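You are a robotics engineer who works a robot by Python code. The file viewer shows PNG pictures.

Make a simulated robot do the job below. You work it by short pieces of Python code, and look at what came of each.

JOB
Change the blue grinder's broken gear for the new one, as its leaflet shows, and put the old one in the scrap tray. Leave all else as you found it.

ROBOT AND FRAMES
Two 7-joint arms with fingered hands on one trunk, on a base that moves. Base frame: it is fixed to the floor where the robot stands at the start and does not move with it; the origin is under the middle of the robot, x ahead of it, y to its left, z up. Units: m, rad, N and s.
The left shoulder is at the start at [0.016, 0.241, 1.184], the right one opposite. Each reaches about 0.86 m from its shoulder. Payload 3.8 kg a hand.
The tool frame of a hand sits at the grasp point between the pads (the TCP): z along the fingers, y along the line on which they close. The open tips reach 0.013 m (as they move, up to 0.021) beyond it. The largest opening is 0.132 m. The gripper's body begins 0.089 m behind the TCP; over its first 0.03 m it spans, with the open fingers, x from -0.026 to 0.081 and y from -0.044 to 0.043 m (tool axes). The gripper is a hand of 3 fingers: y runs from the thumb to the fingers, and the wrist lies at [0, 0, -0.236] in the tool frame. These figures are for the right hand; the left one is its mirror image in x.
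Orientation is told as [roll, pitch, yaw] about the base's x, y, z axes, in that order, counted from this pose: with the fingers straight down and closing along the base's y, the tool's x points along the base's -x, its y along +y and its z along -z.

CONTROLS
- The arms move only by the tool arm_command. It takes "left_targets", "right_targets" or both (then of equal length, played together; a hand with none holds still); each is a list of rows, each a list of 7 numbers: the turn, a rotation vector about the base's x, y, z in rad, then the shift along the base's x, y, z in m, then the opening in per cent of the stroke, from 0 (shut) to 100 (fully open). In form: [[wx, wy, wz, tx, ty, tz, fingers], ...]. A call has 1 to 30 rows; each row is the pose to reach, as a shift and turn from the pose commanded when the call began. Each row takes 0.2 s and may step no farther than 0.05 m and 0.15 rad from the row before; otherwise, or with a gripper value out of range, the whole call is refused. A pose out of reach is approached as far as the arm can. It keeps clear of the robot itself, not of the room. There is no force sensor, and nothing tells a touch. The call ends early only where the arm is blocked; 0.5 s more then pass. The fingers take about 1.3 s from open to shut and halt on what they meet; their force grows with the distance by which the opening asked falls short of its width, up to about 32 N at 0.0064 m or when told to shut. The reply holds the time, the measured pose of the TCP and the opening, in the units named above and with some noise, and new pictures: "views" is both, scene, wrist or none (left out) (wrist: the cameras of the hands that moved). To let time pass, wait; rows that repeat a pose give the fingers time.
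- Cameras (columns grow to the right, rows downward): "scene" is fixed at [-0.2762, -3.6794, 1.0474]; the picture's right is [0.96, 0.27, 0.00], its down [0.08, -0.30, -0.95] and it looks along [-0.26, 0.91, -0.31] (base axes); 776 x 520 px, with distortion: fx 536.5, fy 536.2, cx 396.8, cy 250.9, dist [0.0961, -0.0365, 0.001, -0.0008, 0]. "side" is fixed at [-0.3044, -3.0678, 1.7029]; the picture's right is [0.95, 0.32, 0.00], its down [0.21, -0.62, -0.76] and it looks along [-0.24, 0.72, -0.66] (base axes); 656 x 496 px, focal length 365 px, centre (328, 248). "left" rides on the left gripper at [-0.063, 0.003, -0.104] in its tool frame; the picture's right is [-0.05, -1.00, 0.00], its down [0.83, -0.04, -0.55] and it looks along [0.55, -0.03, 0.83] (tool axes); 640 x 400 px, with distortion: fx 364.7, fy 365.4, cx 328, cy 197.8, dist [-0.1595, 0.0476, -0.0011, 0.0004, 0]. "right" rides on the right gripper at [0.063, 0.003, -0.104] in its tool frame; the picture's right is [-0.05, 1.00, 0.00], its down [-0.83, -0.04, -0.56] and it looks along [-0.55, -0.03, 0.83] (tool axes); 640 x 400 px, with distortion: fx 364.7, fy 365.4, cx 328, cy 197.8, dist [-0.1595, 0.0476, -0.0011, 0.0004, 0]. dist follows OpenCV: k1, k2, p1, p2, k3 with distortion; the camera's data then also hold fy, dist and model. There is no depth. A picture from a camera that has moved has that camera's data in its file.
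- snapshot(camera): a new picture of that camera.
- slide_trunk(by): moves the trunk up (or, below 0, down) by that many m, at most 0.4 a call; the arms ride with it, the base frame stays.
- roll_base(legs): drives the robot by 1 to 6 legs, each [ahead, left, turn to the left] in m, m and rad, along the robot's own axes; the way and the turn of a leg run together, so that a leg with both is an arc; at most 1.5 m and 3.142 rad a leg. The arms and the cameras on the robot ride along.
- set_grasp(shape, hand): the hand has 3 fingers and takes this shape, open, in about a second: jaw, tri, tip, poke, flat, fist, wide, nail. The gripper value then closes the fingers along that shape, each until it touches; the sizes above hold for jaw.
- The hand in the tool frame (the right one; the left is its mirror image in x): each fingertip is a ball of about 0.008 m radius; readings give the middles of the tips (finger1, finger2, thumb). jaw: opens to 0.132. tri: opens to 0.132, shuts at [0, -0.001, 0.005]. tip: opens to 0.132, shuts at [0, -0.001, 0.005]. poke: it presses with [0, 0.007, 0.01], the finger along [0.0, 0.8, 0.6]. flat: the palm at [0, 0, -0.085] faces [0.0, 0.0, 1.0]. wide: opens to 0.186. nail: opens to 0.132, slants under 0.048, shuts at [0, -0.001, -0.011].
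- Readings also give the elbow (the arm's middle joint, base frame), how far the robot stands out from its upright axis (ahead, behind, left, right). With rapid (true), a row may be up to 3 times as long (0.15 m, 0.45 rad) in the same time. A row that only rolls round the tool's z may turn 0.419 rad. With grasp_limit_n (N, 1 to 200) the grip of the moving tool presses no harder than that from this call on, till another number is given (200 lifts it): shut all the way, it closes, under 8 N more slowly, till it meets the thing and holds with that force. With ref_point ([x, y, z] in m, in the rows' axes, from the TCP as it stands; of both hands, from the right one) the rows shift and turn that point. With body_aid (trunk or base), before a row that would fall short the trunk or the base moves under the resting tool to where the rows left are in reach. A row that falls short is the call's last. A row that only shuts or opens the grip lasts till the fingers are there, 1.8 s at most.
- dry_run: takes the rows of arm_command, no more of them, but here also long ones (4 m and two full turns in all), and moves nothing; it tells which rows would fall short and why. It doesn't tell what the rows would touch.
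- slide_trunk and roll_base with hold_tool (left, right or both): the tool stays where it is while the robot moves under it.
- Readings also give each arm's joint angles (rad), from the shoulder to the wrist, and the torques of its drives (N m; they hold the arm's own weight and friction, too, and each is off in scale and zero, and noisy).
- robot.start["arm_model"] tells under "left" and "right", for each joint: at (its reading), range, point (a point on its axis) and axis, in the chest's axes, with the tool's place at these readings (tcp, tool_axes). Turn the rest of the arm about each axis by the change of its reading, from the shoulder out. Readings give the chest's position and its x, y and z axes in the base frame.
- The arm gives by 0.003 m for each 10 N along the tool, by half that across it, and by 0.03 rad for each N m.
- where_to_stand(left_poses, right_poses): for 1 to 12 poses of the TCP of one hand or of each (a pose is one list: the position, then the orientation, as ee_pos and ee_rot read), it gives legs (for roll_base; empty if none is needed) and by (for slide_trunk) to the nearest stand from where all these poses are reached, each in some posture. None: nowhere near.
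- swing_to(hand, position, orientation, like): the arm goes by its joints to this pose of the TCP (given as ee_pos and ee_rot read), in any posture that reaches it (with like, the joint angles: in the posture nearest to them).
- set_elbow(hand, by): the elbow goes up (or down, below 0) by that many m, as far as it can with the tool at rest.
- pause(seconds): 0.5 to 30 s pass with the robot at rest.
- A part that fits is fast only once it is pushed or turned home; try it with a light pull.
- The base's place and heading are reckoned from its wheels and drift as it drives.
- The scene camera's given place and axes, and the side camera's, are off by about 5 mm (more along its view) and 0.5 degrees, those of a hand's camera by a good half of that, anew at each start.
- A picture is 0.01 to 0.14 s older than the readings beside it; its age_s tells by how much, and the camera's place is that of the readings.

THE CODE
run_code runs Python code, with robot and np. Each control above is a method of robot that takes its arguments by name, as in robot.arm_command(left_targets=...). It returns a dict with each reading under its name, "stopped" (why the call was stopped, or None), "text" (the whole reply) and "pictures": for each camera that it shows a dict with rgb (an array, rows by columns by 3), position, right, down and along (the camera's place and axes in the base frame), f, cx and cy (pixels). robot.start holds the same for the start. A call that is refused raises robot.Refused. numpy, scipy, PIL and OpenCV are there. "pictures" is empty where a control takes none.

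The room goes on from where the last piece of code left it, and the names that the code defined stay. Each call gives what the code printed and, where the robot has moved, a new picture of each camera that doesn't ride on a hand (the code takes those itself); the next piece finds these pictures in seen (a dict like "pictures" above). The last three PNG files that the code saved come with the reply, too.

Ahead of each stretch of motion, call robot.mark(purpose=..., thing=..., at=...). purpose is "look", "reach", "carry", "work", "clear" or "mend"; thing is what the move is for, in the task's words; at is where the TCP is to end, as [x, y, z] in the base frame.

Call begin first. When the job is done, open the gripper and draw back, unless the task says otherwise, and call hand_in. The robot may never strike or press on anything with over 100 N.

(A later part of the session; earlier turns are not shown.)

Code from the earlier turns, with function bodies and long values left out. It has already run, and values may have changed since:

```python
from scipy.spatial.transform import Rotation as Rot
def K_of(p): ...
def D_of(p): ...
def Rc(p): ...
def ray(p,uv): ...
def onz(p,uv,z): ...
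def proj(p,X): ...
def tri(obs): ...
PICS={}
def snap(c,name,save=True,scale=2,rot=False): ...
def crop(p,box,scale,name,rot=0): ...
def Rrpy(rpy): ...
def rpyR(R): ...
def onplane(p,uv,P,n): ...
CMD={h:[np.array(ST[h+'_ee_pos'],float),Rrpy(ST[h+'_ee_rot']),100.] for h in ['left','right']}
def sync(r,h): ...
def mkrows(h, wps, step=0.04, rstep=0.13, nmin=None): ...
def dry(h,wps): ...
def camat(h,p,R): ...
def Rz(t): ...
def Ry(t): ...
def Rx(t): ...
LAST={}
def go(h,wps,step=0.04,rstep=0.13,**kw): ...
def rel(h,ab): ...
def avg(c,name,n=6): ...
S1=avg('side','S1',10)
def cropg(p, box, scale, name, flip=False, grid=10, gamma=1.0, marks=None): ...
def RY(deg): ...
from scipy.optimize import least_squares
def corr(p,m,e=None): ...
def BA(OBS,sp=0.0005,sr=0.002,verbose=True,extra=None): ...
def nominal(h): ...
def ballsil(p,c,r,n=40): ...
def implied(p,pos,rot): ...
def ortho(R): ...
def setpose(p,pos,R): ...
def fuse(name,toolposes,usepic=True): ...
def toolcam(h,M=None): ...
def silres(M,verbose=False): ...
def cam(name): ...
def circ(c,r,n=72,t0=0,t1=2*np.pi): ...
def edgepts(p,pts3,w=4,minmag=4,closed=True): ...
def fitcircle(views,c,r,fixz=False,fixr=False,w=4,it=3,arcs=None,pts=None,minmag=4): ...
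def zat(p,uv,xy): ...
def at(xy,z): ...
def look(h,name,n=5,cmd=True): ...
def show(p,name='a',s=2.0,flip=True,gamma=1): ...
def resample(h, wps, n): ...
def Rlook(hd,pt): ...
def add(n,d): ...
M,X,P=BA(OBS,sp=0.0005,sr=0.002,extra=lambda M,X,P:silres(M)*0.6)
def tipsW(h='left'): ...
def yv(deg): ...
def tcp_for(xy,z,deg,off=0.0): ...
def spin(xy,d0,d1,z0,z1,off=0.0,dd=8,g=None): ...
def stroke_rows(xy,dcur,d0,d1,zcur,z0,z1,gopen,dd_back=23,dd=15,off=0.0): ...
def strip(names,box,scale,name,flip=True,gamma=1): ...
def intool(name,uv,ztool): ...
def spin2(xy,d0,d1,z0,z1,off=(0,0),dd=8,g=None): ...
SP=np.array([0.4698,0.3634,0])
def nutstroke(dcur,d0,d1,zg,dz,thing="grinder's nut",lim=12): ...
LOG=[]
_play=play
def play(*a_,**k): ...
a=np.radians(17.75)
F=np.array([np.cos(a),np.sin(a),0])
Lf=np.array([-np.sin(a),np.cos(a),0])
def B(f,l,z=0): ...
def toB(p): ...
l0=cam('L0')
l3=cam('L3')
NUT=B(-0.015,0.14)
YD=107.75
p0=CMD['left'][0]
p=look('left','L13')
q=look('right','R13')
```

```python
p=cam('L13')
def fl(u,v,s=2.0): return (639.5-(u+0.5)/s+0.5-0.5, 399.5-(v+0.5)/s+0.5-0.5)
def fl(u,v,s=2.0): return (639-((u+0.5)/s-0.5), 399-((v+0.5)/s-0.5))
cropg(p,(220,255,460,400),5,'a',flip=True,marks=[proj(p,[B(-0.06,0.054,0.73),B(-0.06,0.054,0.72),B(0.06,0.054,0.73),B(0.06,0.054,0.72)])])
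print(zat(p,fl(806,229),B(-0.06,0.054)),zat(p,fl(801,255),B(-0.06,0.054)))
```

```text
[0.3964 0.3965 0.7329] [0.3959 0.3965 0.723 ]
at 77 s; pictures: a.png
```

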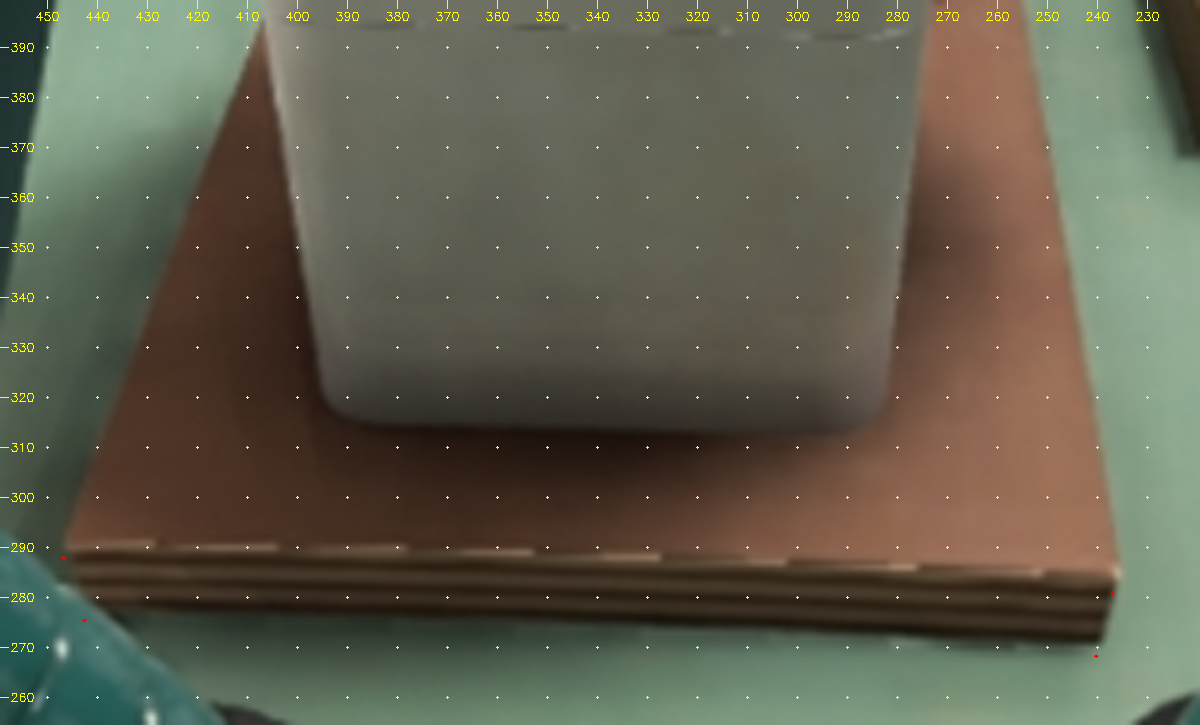

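```python
ZT=0.721
go('left',[(at(NUT,0.742),None,0,1),(at(NUT,0.735),None,0,2)])
pN=look('left','L14')
robot.mark(purpose='clear',thing="grinder's nut",at=list(B(-0.01,0.13,0.80)))
go('left',[(None,None,36,1)],quiet=True)
robot.mark(purpose='reach',thing="grinder's disc",at=list(B(0,0.02,0.83)))
go('left',[(at(NUT,0.76),None,55,1),(B(-0.01,0.135,0.795),None,85,1),(B(0,0.12,0.825),None,100,1)])
p=look('left','L15'); show(p,'a',gamma=0.8); cropg(p,(170,200,480,400),5,'b',flip=True,gamma=0.7)
```

```text
left t 78.1 pos [0.4121 0.4926 0.7341] rot [0.002 0.    1.884] err mm [-0.7  0.4 -0.9] rerr [-0.001  0.002  0.003] w 0.0277 
  q [0.506, 1.154, -0.604, 1.37, -1.902, 1.306, 0.499] 
  tau [9.21, 14.57, 7.76, 2.15, 0.05, -0.01, -0.16]
left t 80.5 pos [0.4341 0.4764 0.827 ] rot [ 0.002 -0.001  1.886] err mm [ 0.9 -1.3  2. ] rerr [0.    0.002 0.005] w 0.1113 
  q [0.606, 1.23, -0.534, 1.485, -1.84, 1.496, 0.574] 
  tau [10.11, 14.61, 8.09, 1.85, 0.15, 0.05, -0.2]
at 81 s; pictures: scene, side, a.png, b.png
```

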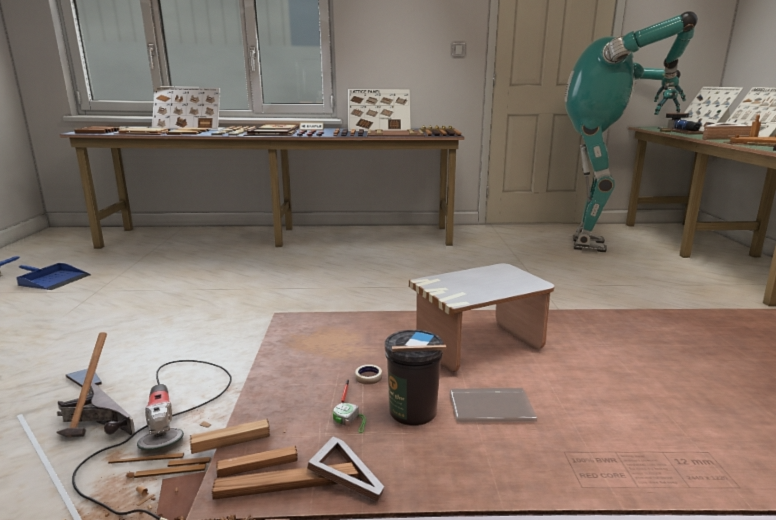

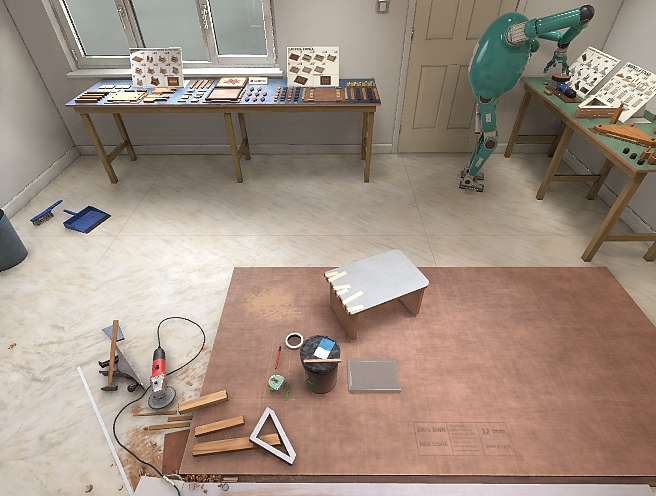

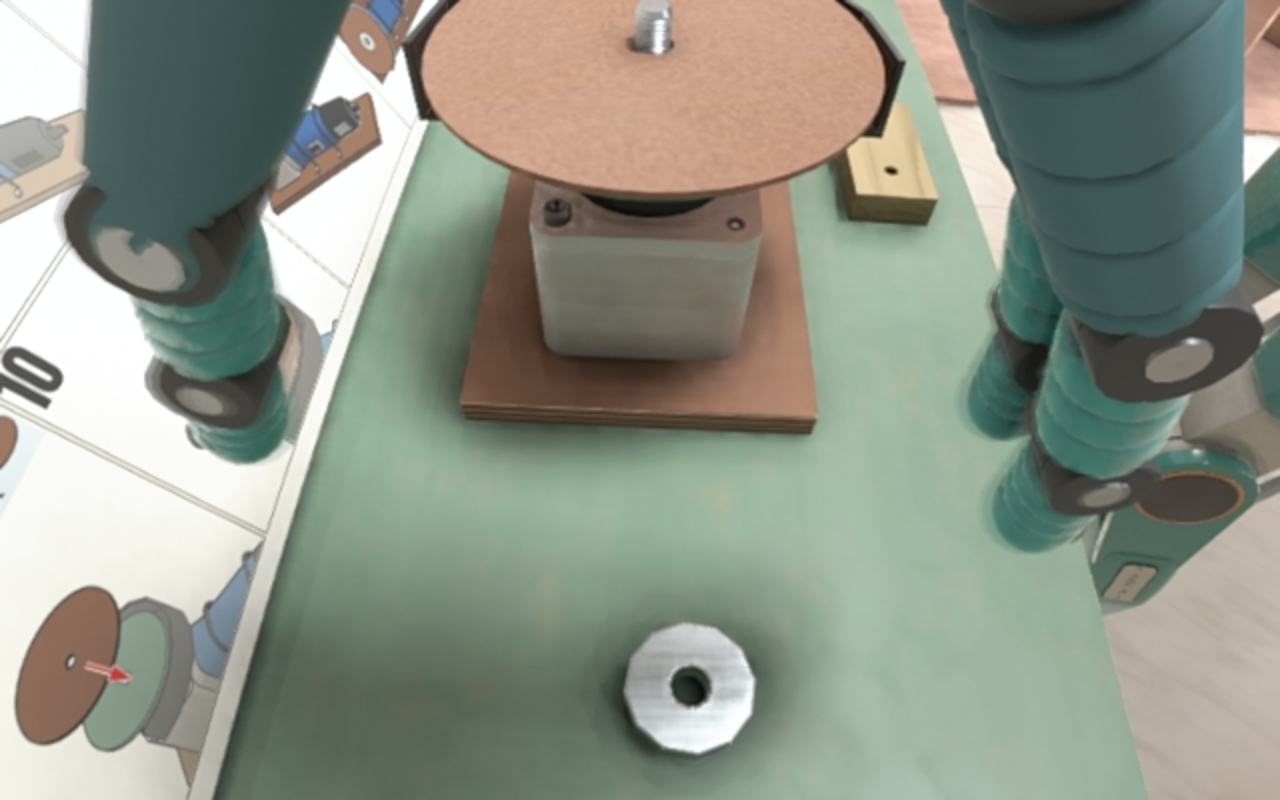

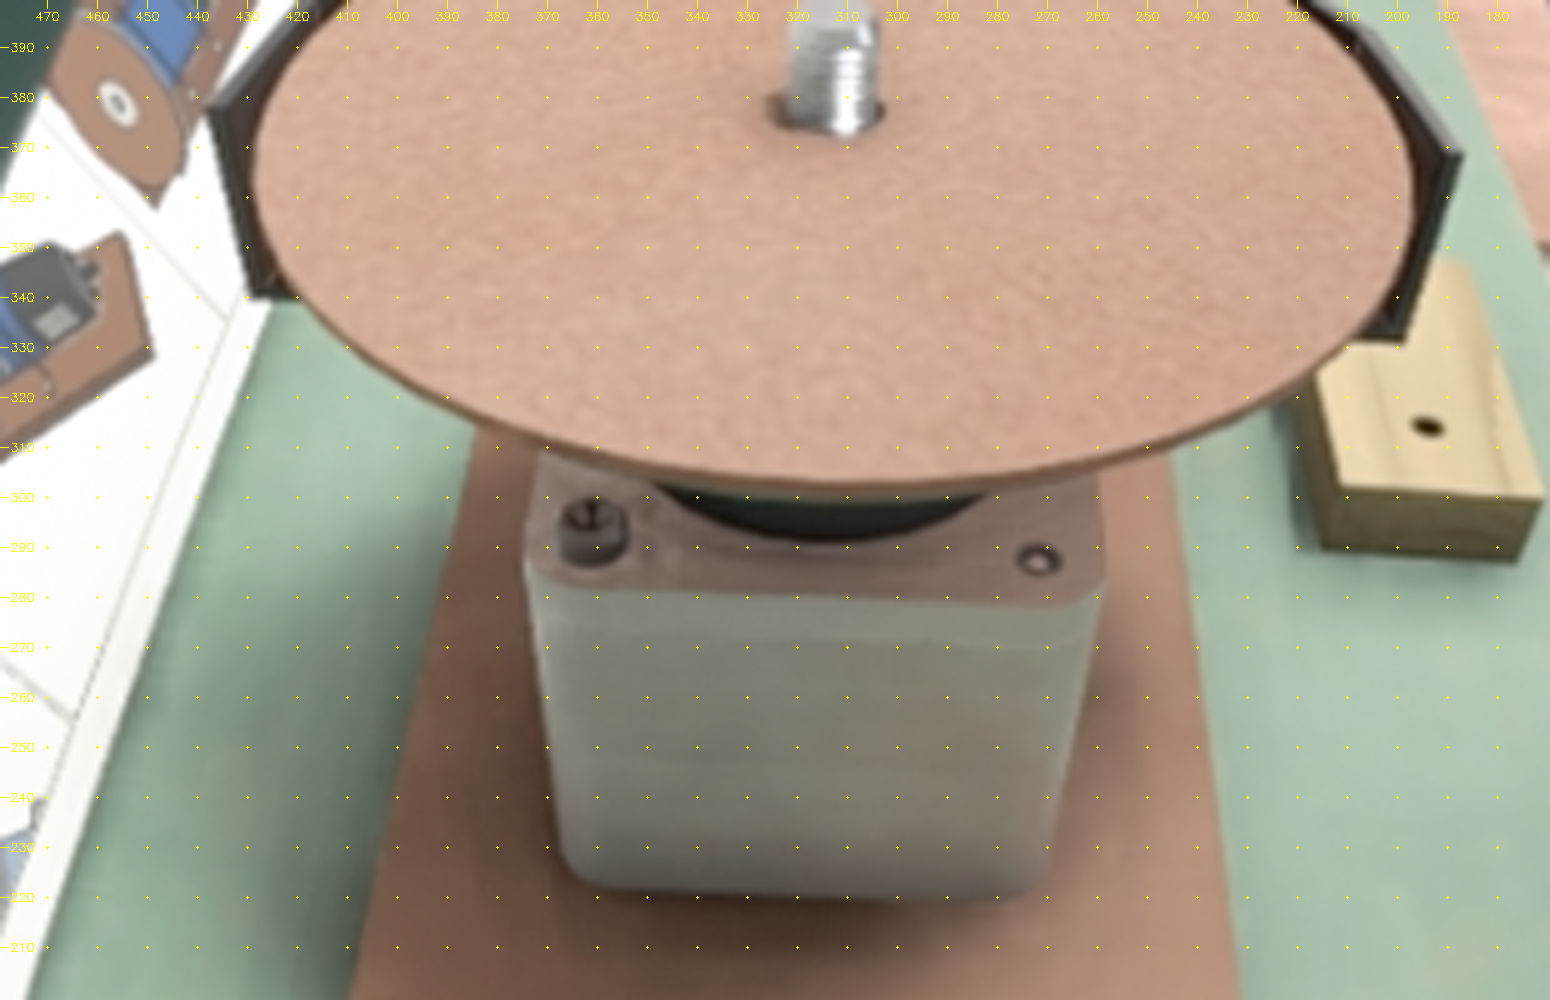

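```python
p=look('left','L15',12)
cropg(p,(280,283,340,313),22,'a',flip=True,gamma=0.6); cropg(p,(345,275,385,315),22,'b',flip=True,gamma=0.6)
print(fitcircle([p],at(SP,0.8286),0.0625,fixr=True,w=3)[:3])
print(p['rgb'][295:308,310])
```

```text
(array([0.4691, 0.363 , 0.829 ]), 0.0625, np.float64(0.06325597984743747))
[[ 13  12  11]
 [ 14  14  13]
 [ 14  14  12]
 [ 18  18  14]
 [ 37  34  26]
 [ 55  45  34]
 [ 65  47  34]
 [ 72  47  33]
 [110  78  61]
 [165 126 106]
 [176 134 112]
 [176 132 110]
 [176 132 109]]
at 81 s; pictures: a.png, b.png
```

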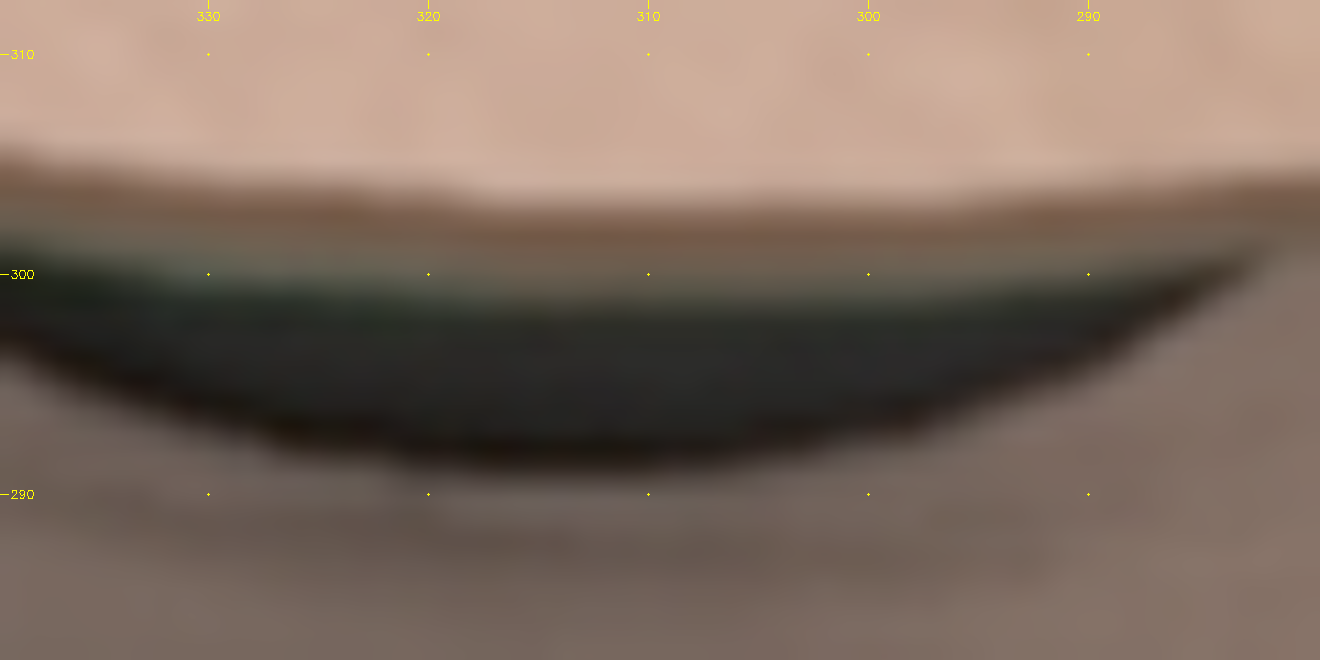

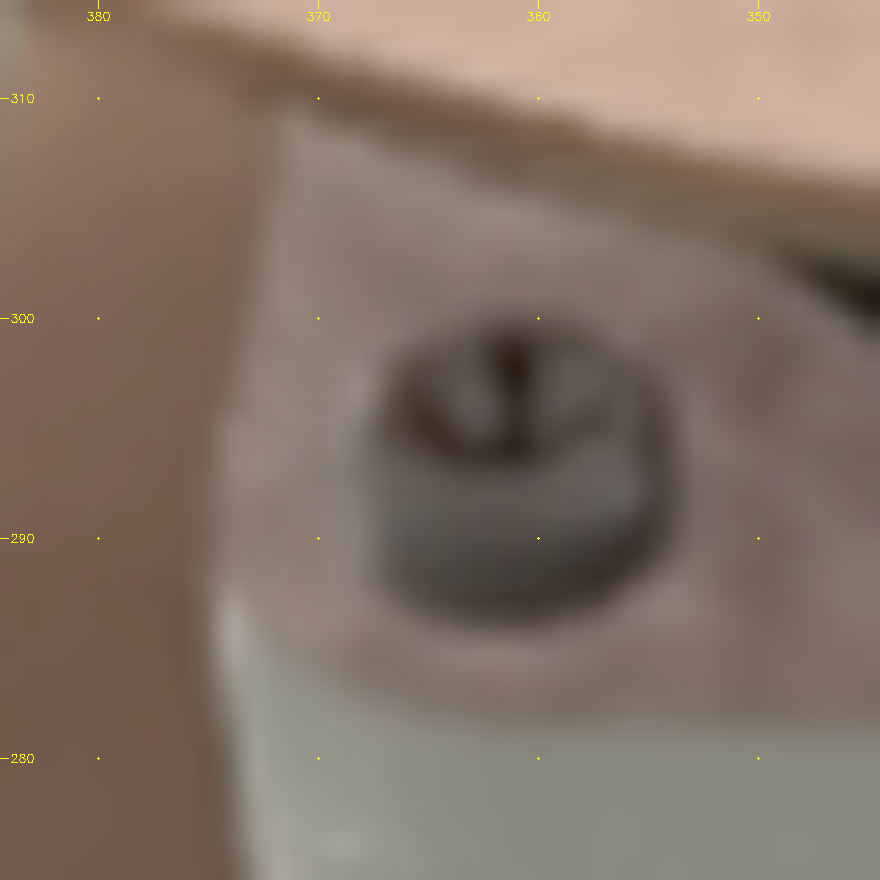

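```python
YDISC=103.0
def tcp_off(xy,z,deg,off): return at(xy,z)-RY(deg)@np.array([off[0],off[1],0])
DOFF=(0.0175,0.0)
pg=tcp_off(SP,0.832,YDISC,DOFF); print(toB(pg))
robot.mark(purpose='reach',thing="grinder's disc",at=list(pg))
go('left',[(tcp_off(SP,0.832,YDISC,(0.07,0)),RY(YDISC),100,2),(tcp_off(SP,0.832,YDISC,(0.03,0)),None,100,2),(pg,None,100,1)])
print([toB(t) for t in tipsW()])
p=look('left','L16'); show(p,'a',gamma=0.8); q=look('right','R16'); cropg(q,(285,205,415,300),8,'b',flip=True)
print(fitcircle([p],at(SP,0.8286),0.0625,fixr=True,w=3)[:3])
```

```text
[0.0014 0.0174 0.832 ]
left t 82.2 pos [0.4648 0.3811 0.8336] rot [ 0.003 -0.003  1.803] err mm [-1.1  0.6  1.6] rerr [0.002 0.004 0.005] w 0.1318 
  q [0.764, 1.079, -0.627, 1.546, -1.916, 1.588, 0.705] 
  tau [12.24, 10.87, 7.78, 2.06, 0.05, -0.04, -0.19]
[array([-0.072 ,  0.0349,  0.8273]), array([-0.0729,  0.0116,  0.8274]), array([0.0764, 0.0111, 0.8278])]
(array([0.4697, 0.3622, 0.8285]), 0.0625, np.float64(0.06221137940392446))
at 82 s; pictures: scene, side, a.png, b.png
```

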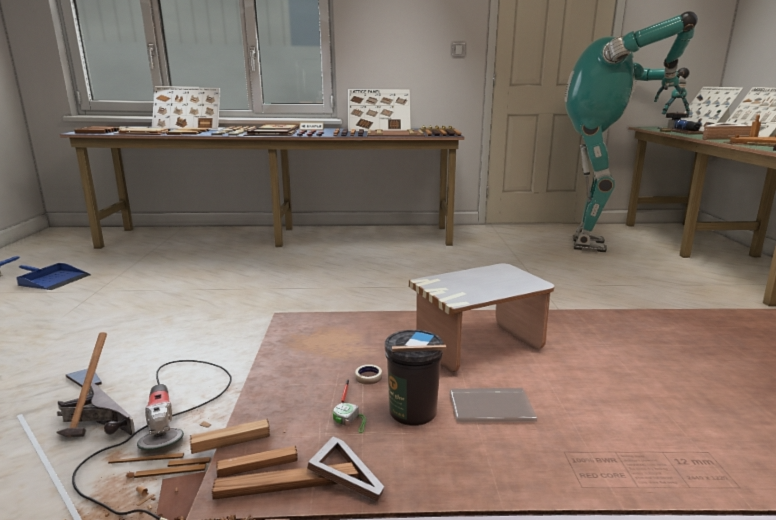

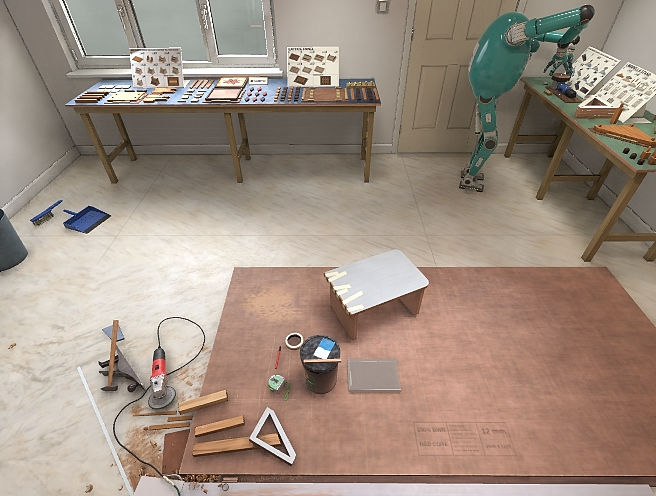

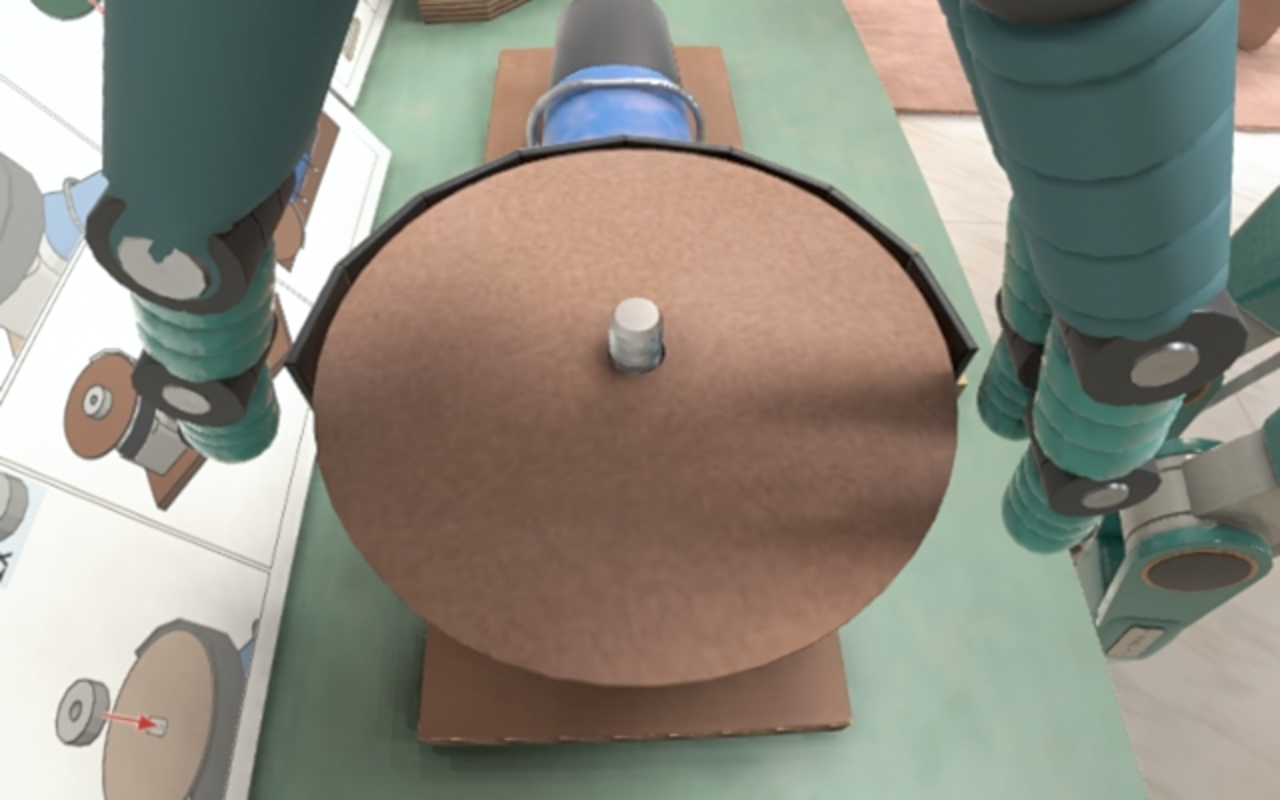

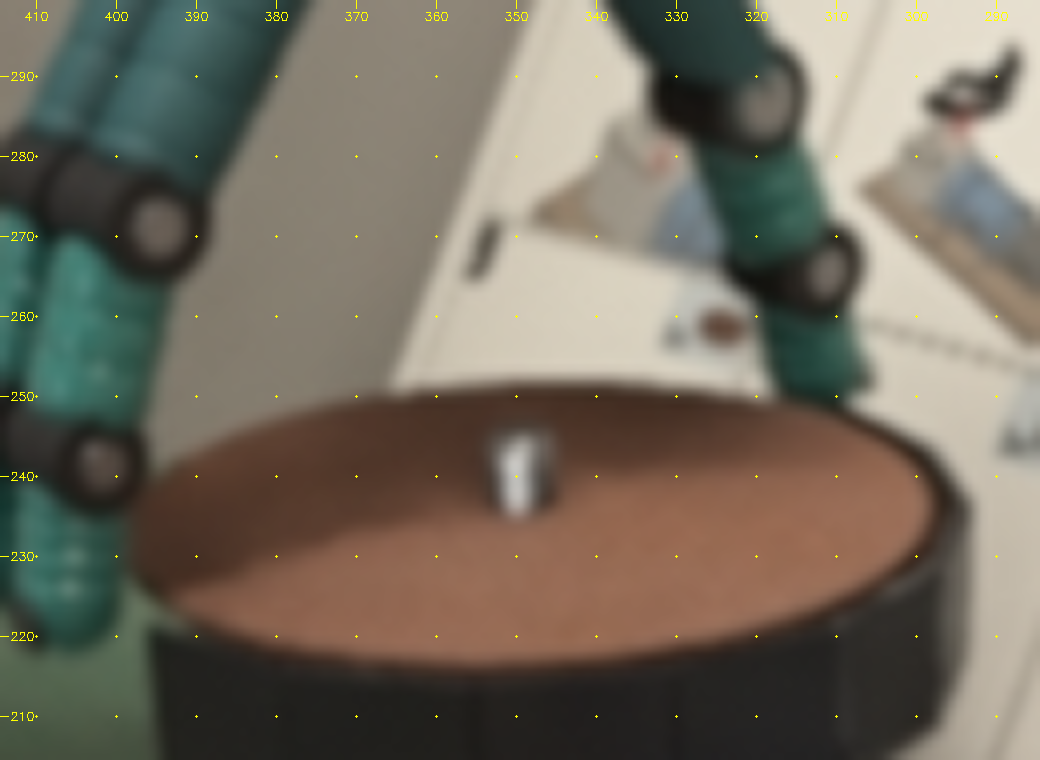

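```python
pg=tcp_off(SP,0.8312,YDISC,DOFF)
go('left',[(pg,None,100,1),(None,None,0,1)],grasp_limit_n=7)
print(LAST['left_fingertips'])
p=look('left','L17'); show(p,'a',gamma=0.8)
def fit_tool(name,c,r,**k):
    tc=toolcam(name[0]); tc['rgb']=PICS[name]['rgb']; return fitcircle([tc],c,r,**k)[:3]
print(fit_tool('L17',[0.0175,0,0.0035],0.0625,fixr=True,w=5))
```

```text
left t 83.7 pos [0.4653 0.3814 0.8325] rot [ 0.003 -0.001  1.801] err mm [-0.6  0.9  1.3] rerr [0.    0.003 0.003] w 0.1134 
  q [0.763, 1.079, -0.628, 1.545, -1.918, 1.587, 0.703] 
  tau [11.64, 11.9, 8.42, 2.76, 0.05, -0.21, -0.19]
[[-0.0119, 0.0591, 0.0049], [0.0119, 0.0678, 0.0055], [0.0001, -0.0701, 0.0039]]
(array([ 0.0194, -0.0009,  0.0035]), 0.0625, np.float64(0.06332754686867378))
at 84 s; pictures: scene, side, a.png
```

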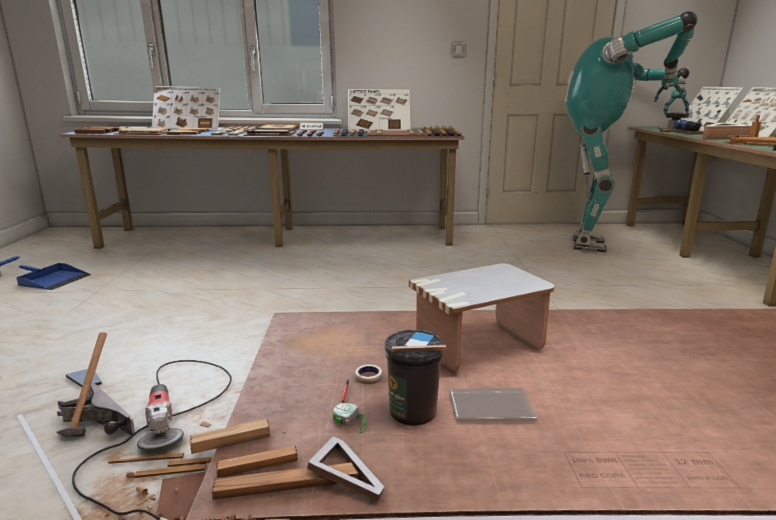

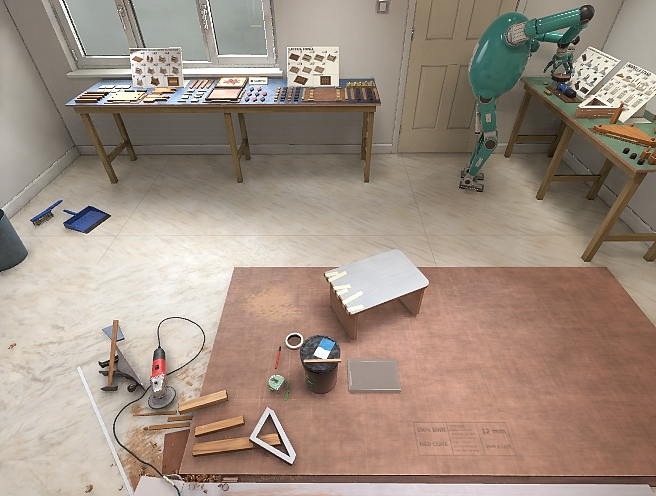

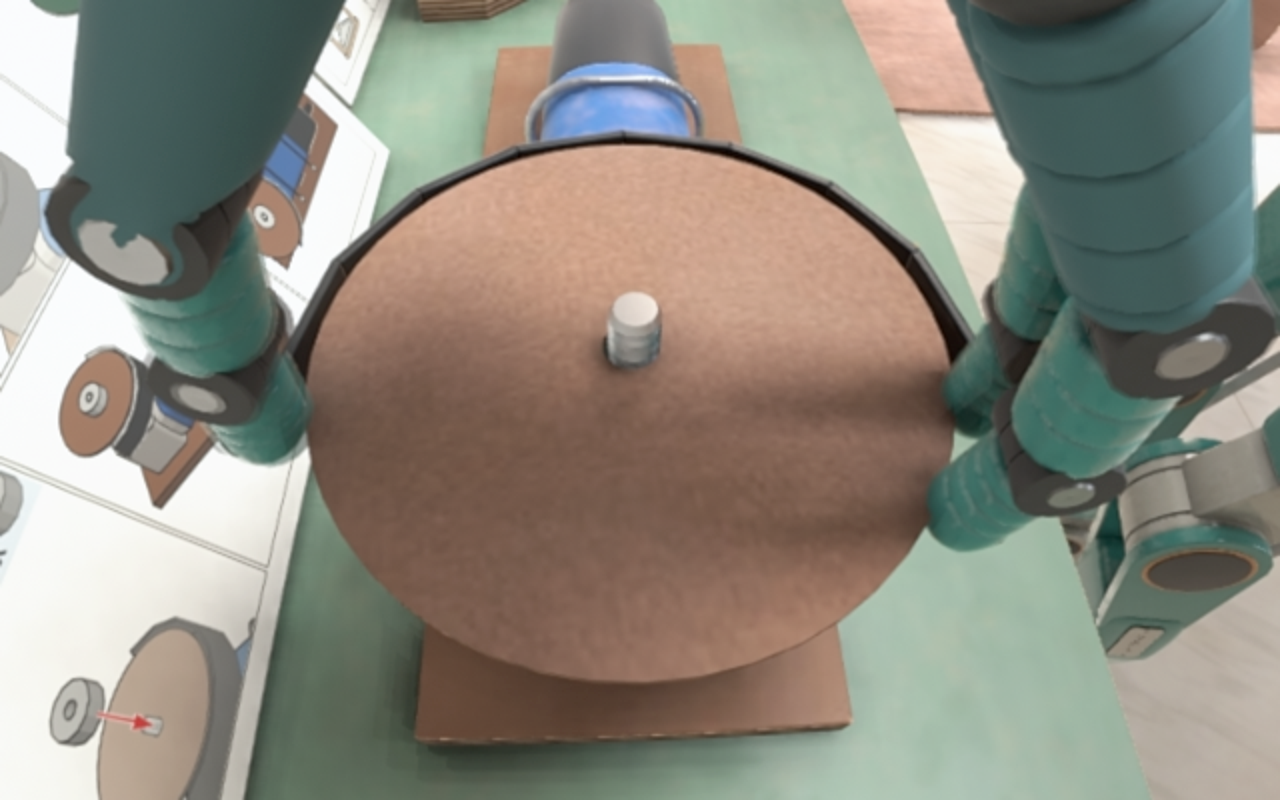

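```python
robot.mark(purpose='carry',thing="grinder's disc",at=list(B(-0.015,0.15,0.737)))
go('left',[(pg+[0,0,0.007],None,0,2)])
print(LAST['left_fingertips'])
p=look('left','L18'); show(p,'a',gamma=0.8); q=look('right','R18'); cropg(q,(285,205,415,300),8,'b',flip=True)
print(fit_tool('L18',[0.0194,0,0.0035],0.0625,fixr=True,w=5))
```

```text
left t 84.7 pos [0.4644 0.3828 0.8389] rot [ 0.003 -0.003  1.801] err mm [-1.5  2.3  0.7] rerr [0.002 0.004 0.003] w 0.1098 
  q [0.768, 1.086, -0.623, 1.555, -1.909, 1.597, 0.709] 
  tau [13.37, 10.49, 9.24, 3.64, 0.53, -0.44, -0.18]
[[-0.0121, 0.0578, 0.0065], [0.0121, 0.0648, 0.0061], [0.0, -0.0653, 0.0054]]
(array([ 0.0201, -0.0009,  0.0065]), 0.0625, np.float64(0.32383564410298427))
at 85 s; pictures: scene, side, a.png, b.png
```

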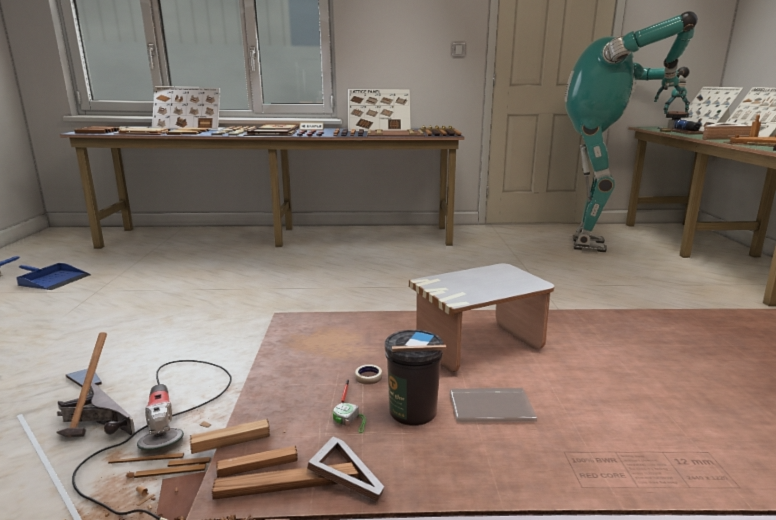

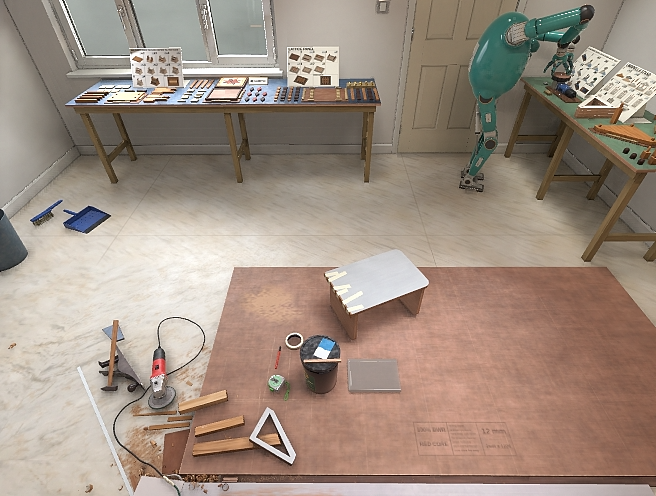

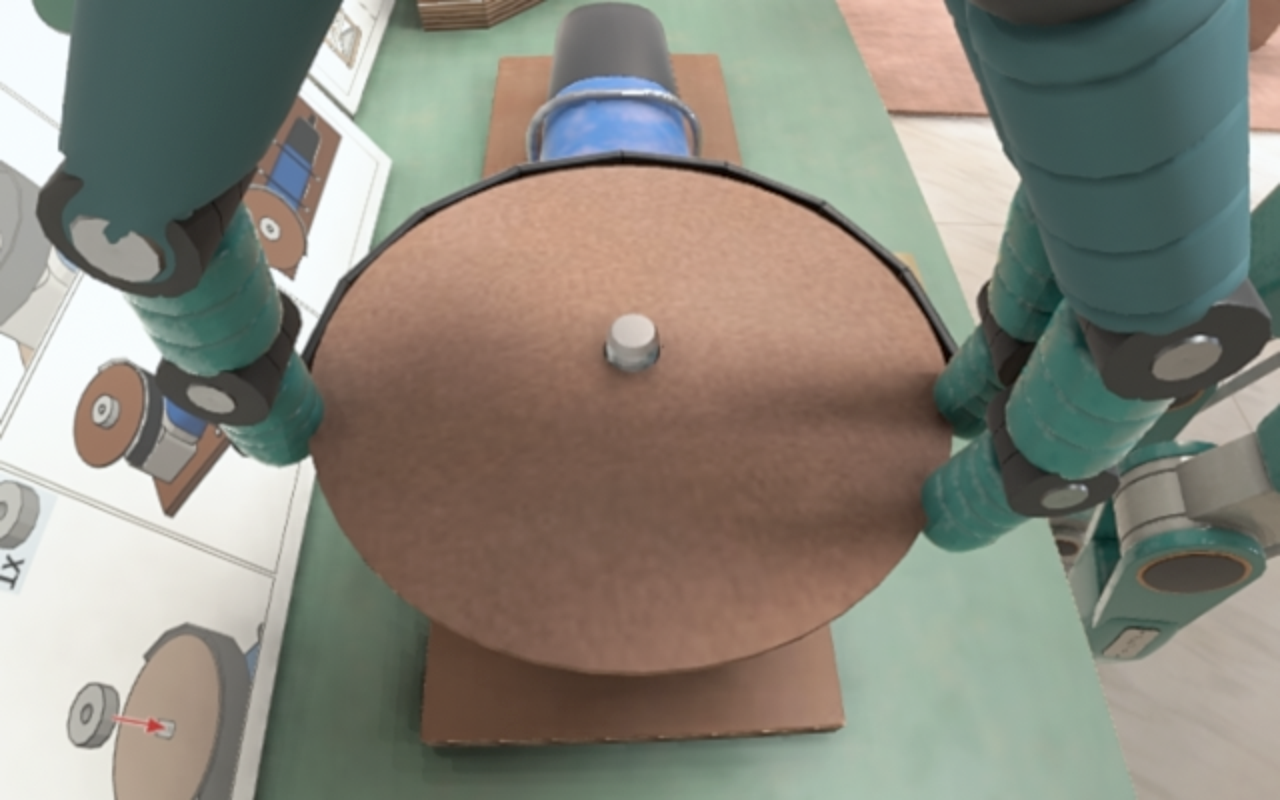

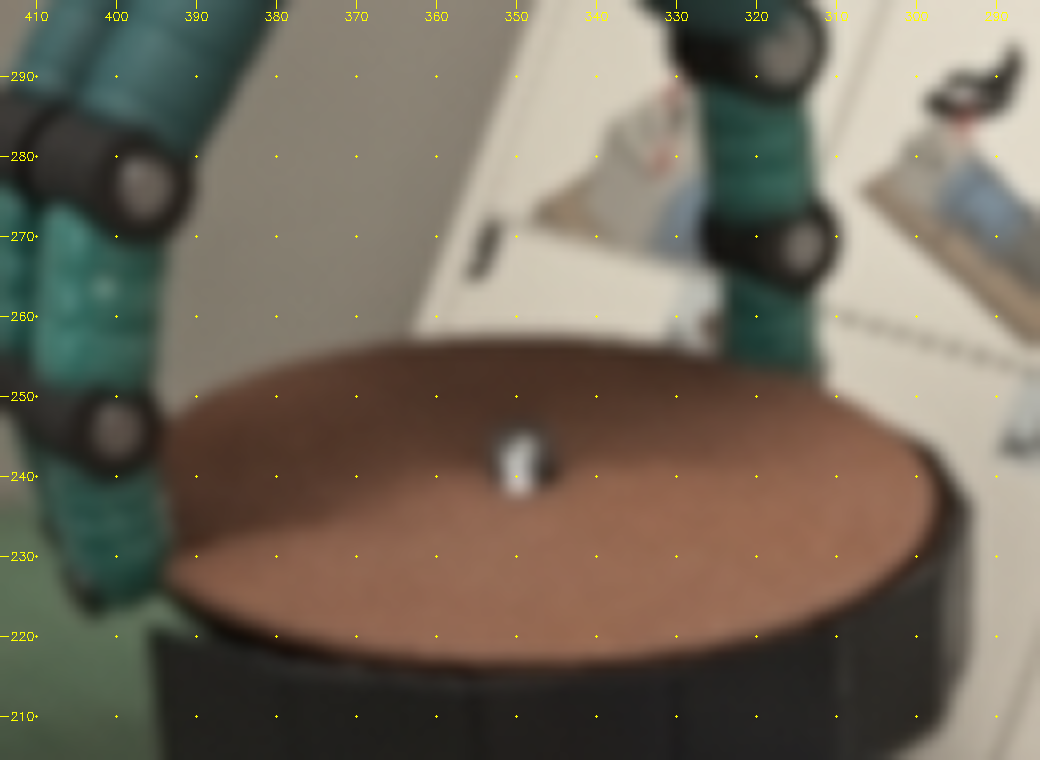

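```python
def fitcircle3(view,c,nrm,r,w=5,it=3,arc=(0,2*np.pi),minmag=4,fixr=True):
    # circle with tilt, one or more views
    views=view if isinstance(view,list) else [view]
    x=np.r_[c,nrm[:2],r]
    def pts(x,n=72):
        R=Rot.from_rotvec([-x[4],x[3],0]).as_matrix(); return (circ([0,0,0],x[5],n,*arc))@R.T+x[:3]
    for k in range(it):
        E=[edgepts(p,pts(x),w=w if k==0 else 2.5,minmag=minmag) for p in views]
        rays=[(p['position'],np.array([ray(p,u)[1] for u in e])) for p,e in zip(views,E)]
        def f(y):
            n=np.array([y[3],y[4],1.]); n/=np.linalg.norm(n); o_=[]
            for o,d in rays:
                Q=o+d*(((y[:3]-o)@n)/(d@n))[:,None]; o_.append((np.linalg.norm(Q-y[:3],axis=1)-y[5])*1000)
            return np.r_[np.concatenate(o_),(y[5]-r)*(1e5 if fixr else 1e-3)]
        s=least_squares(f,x,loss='cauchy',f_scale=0.3,x_scale=[.001]*3+[.01]*2+[.001]); x=s.x
    return x,np.median(np.abs(s.fun))
def tv(name):
    tc=toolcam(name[0]); tc['rgb']=PICS[name]['rgb']; return tc
print(fitcircle3(tv('L17'),[0.0194,0,0.0035],[0,0],0.0625))
print(fitcircle3(tv('L18'),[0.0201,0,0.0065],[-0.05,0],0.0625,w=7))
go('left',[(pg+[0,0,0.008]+0.0035*Lf,None,0,2)])
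print(LAST['left_fingertips'])
p=look('left','L19'); cropg(p,(260,190,380,270),8,'a',flip=True); q=look('right','R19'); cropg(q,(285,205,415,300),8,'b',flip=True)
print(fitcircle3(tv('L19'),[0.0201,0,0.0065],[-0.05,0],0.0625,w=7))
```

```text
(array([ 0.0194, -0.0009,  0.0036,  0.0022, -0.001 ,  0.0625]), np.float64(0.0803403571935854))
(array([ 0.0199, -0.0007,  0.0055, -0.0745, -0.0059,  0.0625]), np.float64(0.09081687732966082))
left t 85.6 pos [0.4638 0.3841 0.8412] rot [ 0.007 -0.001  1.8  ] err mm [-1.   0.3  2. ] rerr [-0.001  0.007  0.002] w 0.1059 
  q [0.763, 1.096, -0.62, 1.559, -1.901, 1.597, 0.702] 
  tau [12.49, 11.56, 9.16, 2.37, -0.31, -0.85, -0.13]
[[-0.0122, 0.0538, 0.0058], [0.012, 0.0627, 0.0059], [0.0001, -0.0582, 0.0056]]
(array([ 0.0223, -0.0031,  0.0088,  0.0094,  0.0816,  0.0625]), np.float64(0.07173173928261972))
at 86 s; pictures: scene, side, a.png, b.png
```

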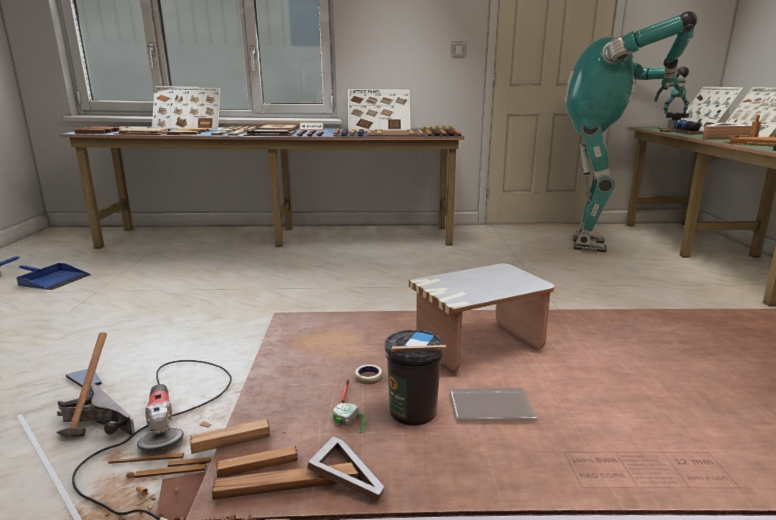

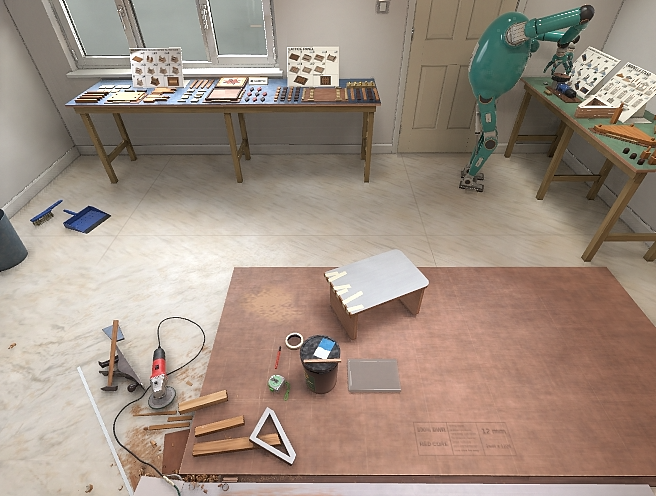

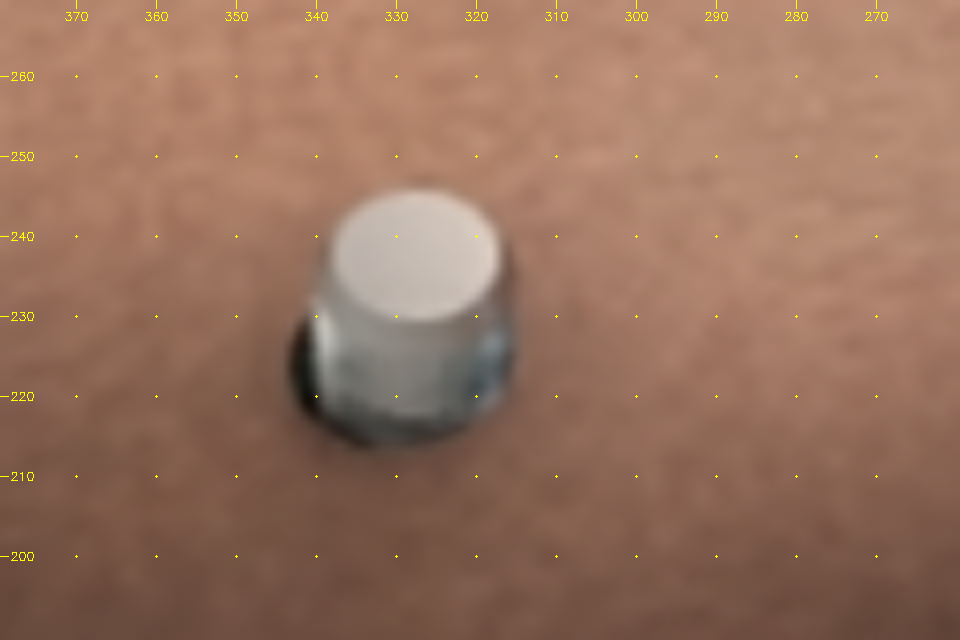

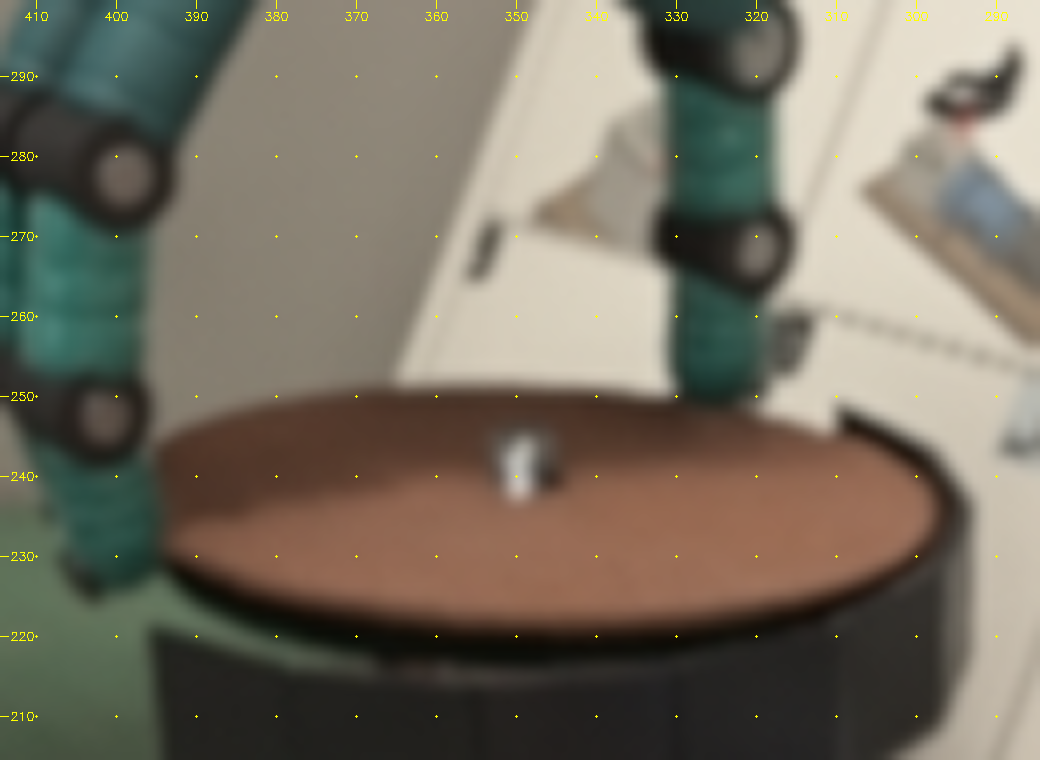

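```python
show(cam('L19'),'c',gamma=0.8)
robot.mark(purpose='mend',thing="grinder's disc",at=list(pg))
go('left',[(pg+[0,0,0.005]+0.003*Lf,None,100,1),(pg+[0,0,0.0]+0.002*Lf,None,100,2)])
print(LAST['left_fingertips'])
p=look('left','L20'); show(p,'a',gamma=0.8); q=look('right','R20'); strip(['R16','R18','R19','R20'],(370,205,415,260),8,'b',gamma=0.6)
print(fitcircle3(p,at(SP,0.8286),[0,0],0.0625,w=7))
```

```text
left t 86.7 pos [0.4649 0.3837 0.8323] rot [0.004 0.    1.801] err mm [-0.4  1.3  1.1] rerr [-0.001  0.004  0.003] w 0.131 
  q [0.759, 1.082, -0.627, 1.545, -1.915, 1.583, 0.7] 
  tau [11.5, 11.59, 8.12, 2.66, 0.04, -0.04, -0.17]
[[-0.012, 0.074, 0.0053], [0.0118, 0.0741, 0.005], [-0.0001, -0.076, 0.003]]
(array([ 0.4693,  0.3619,  0.8287, -0.0009,  0.0034,  0.0625]), np.float64(0.06392193997741685))
at 87 s; pictures: scene, side, c.png, a.png, b.png
```

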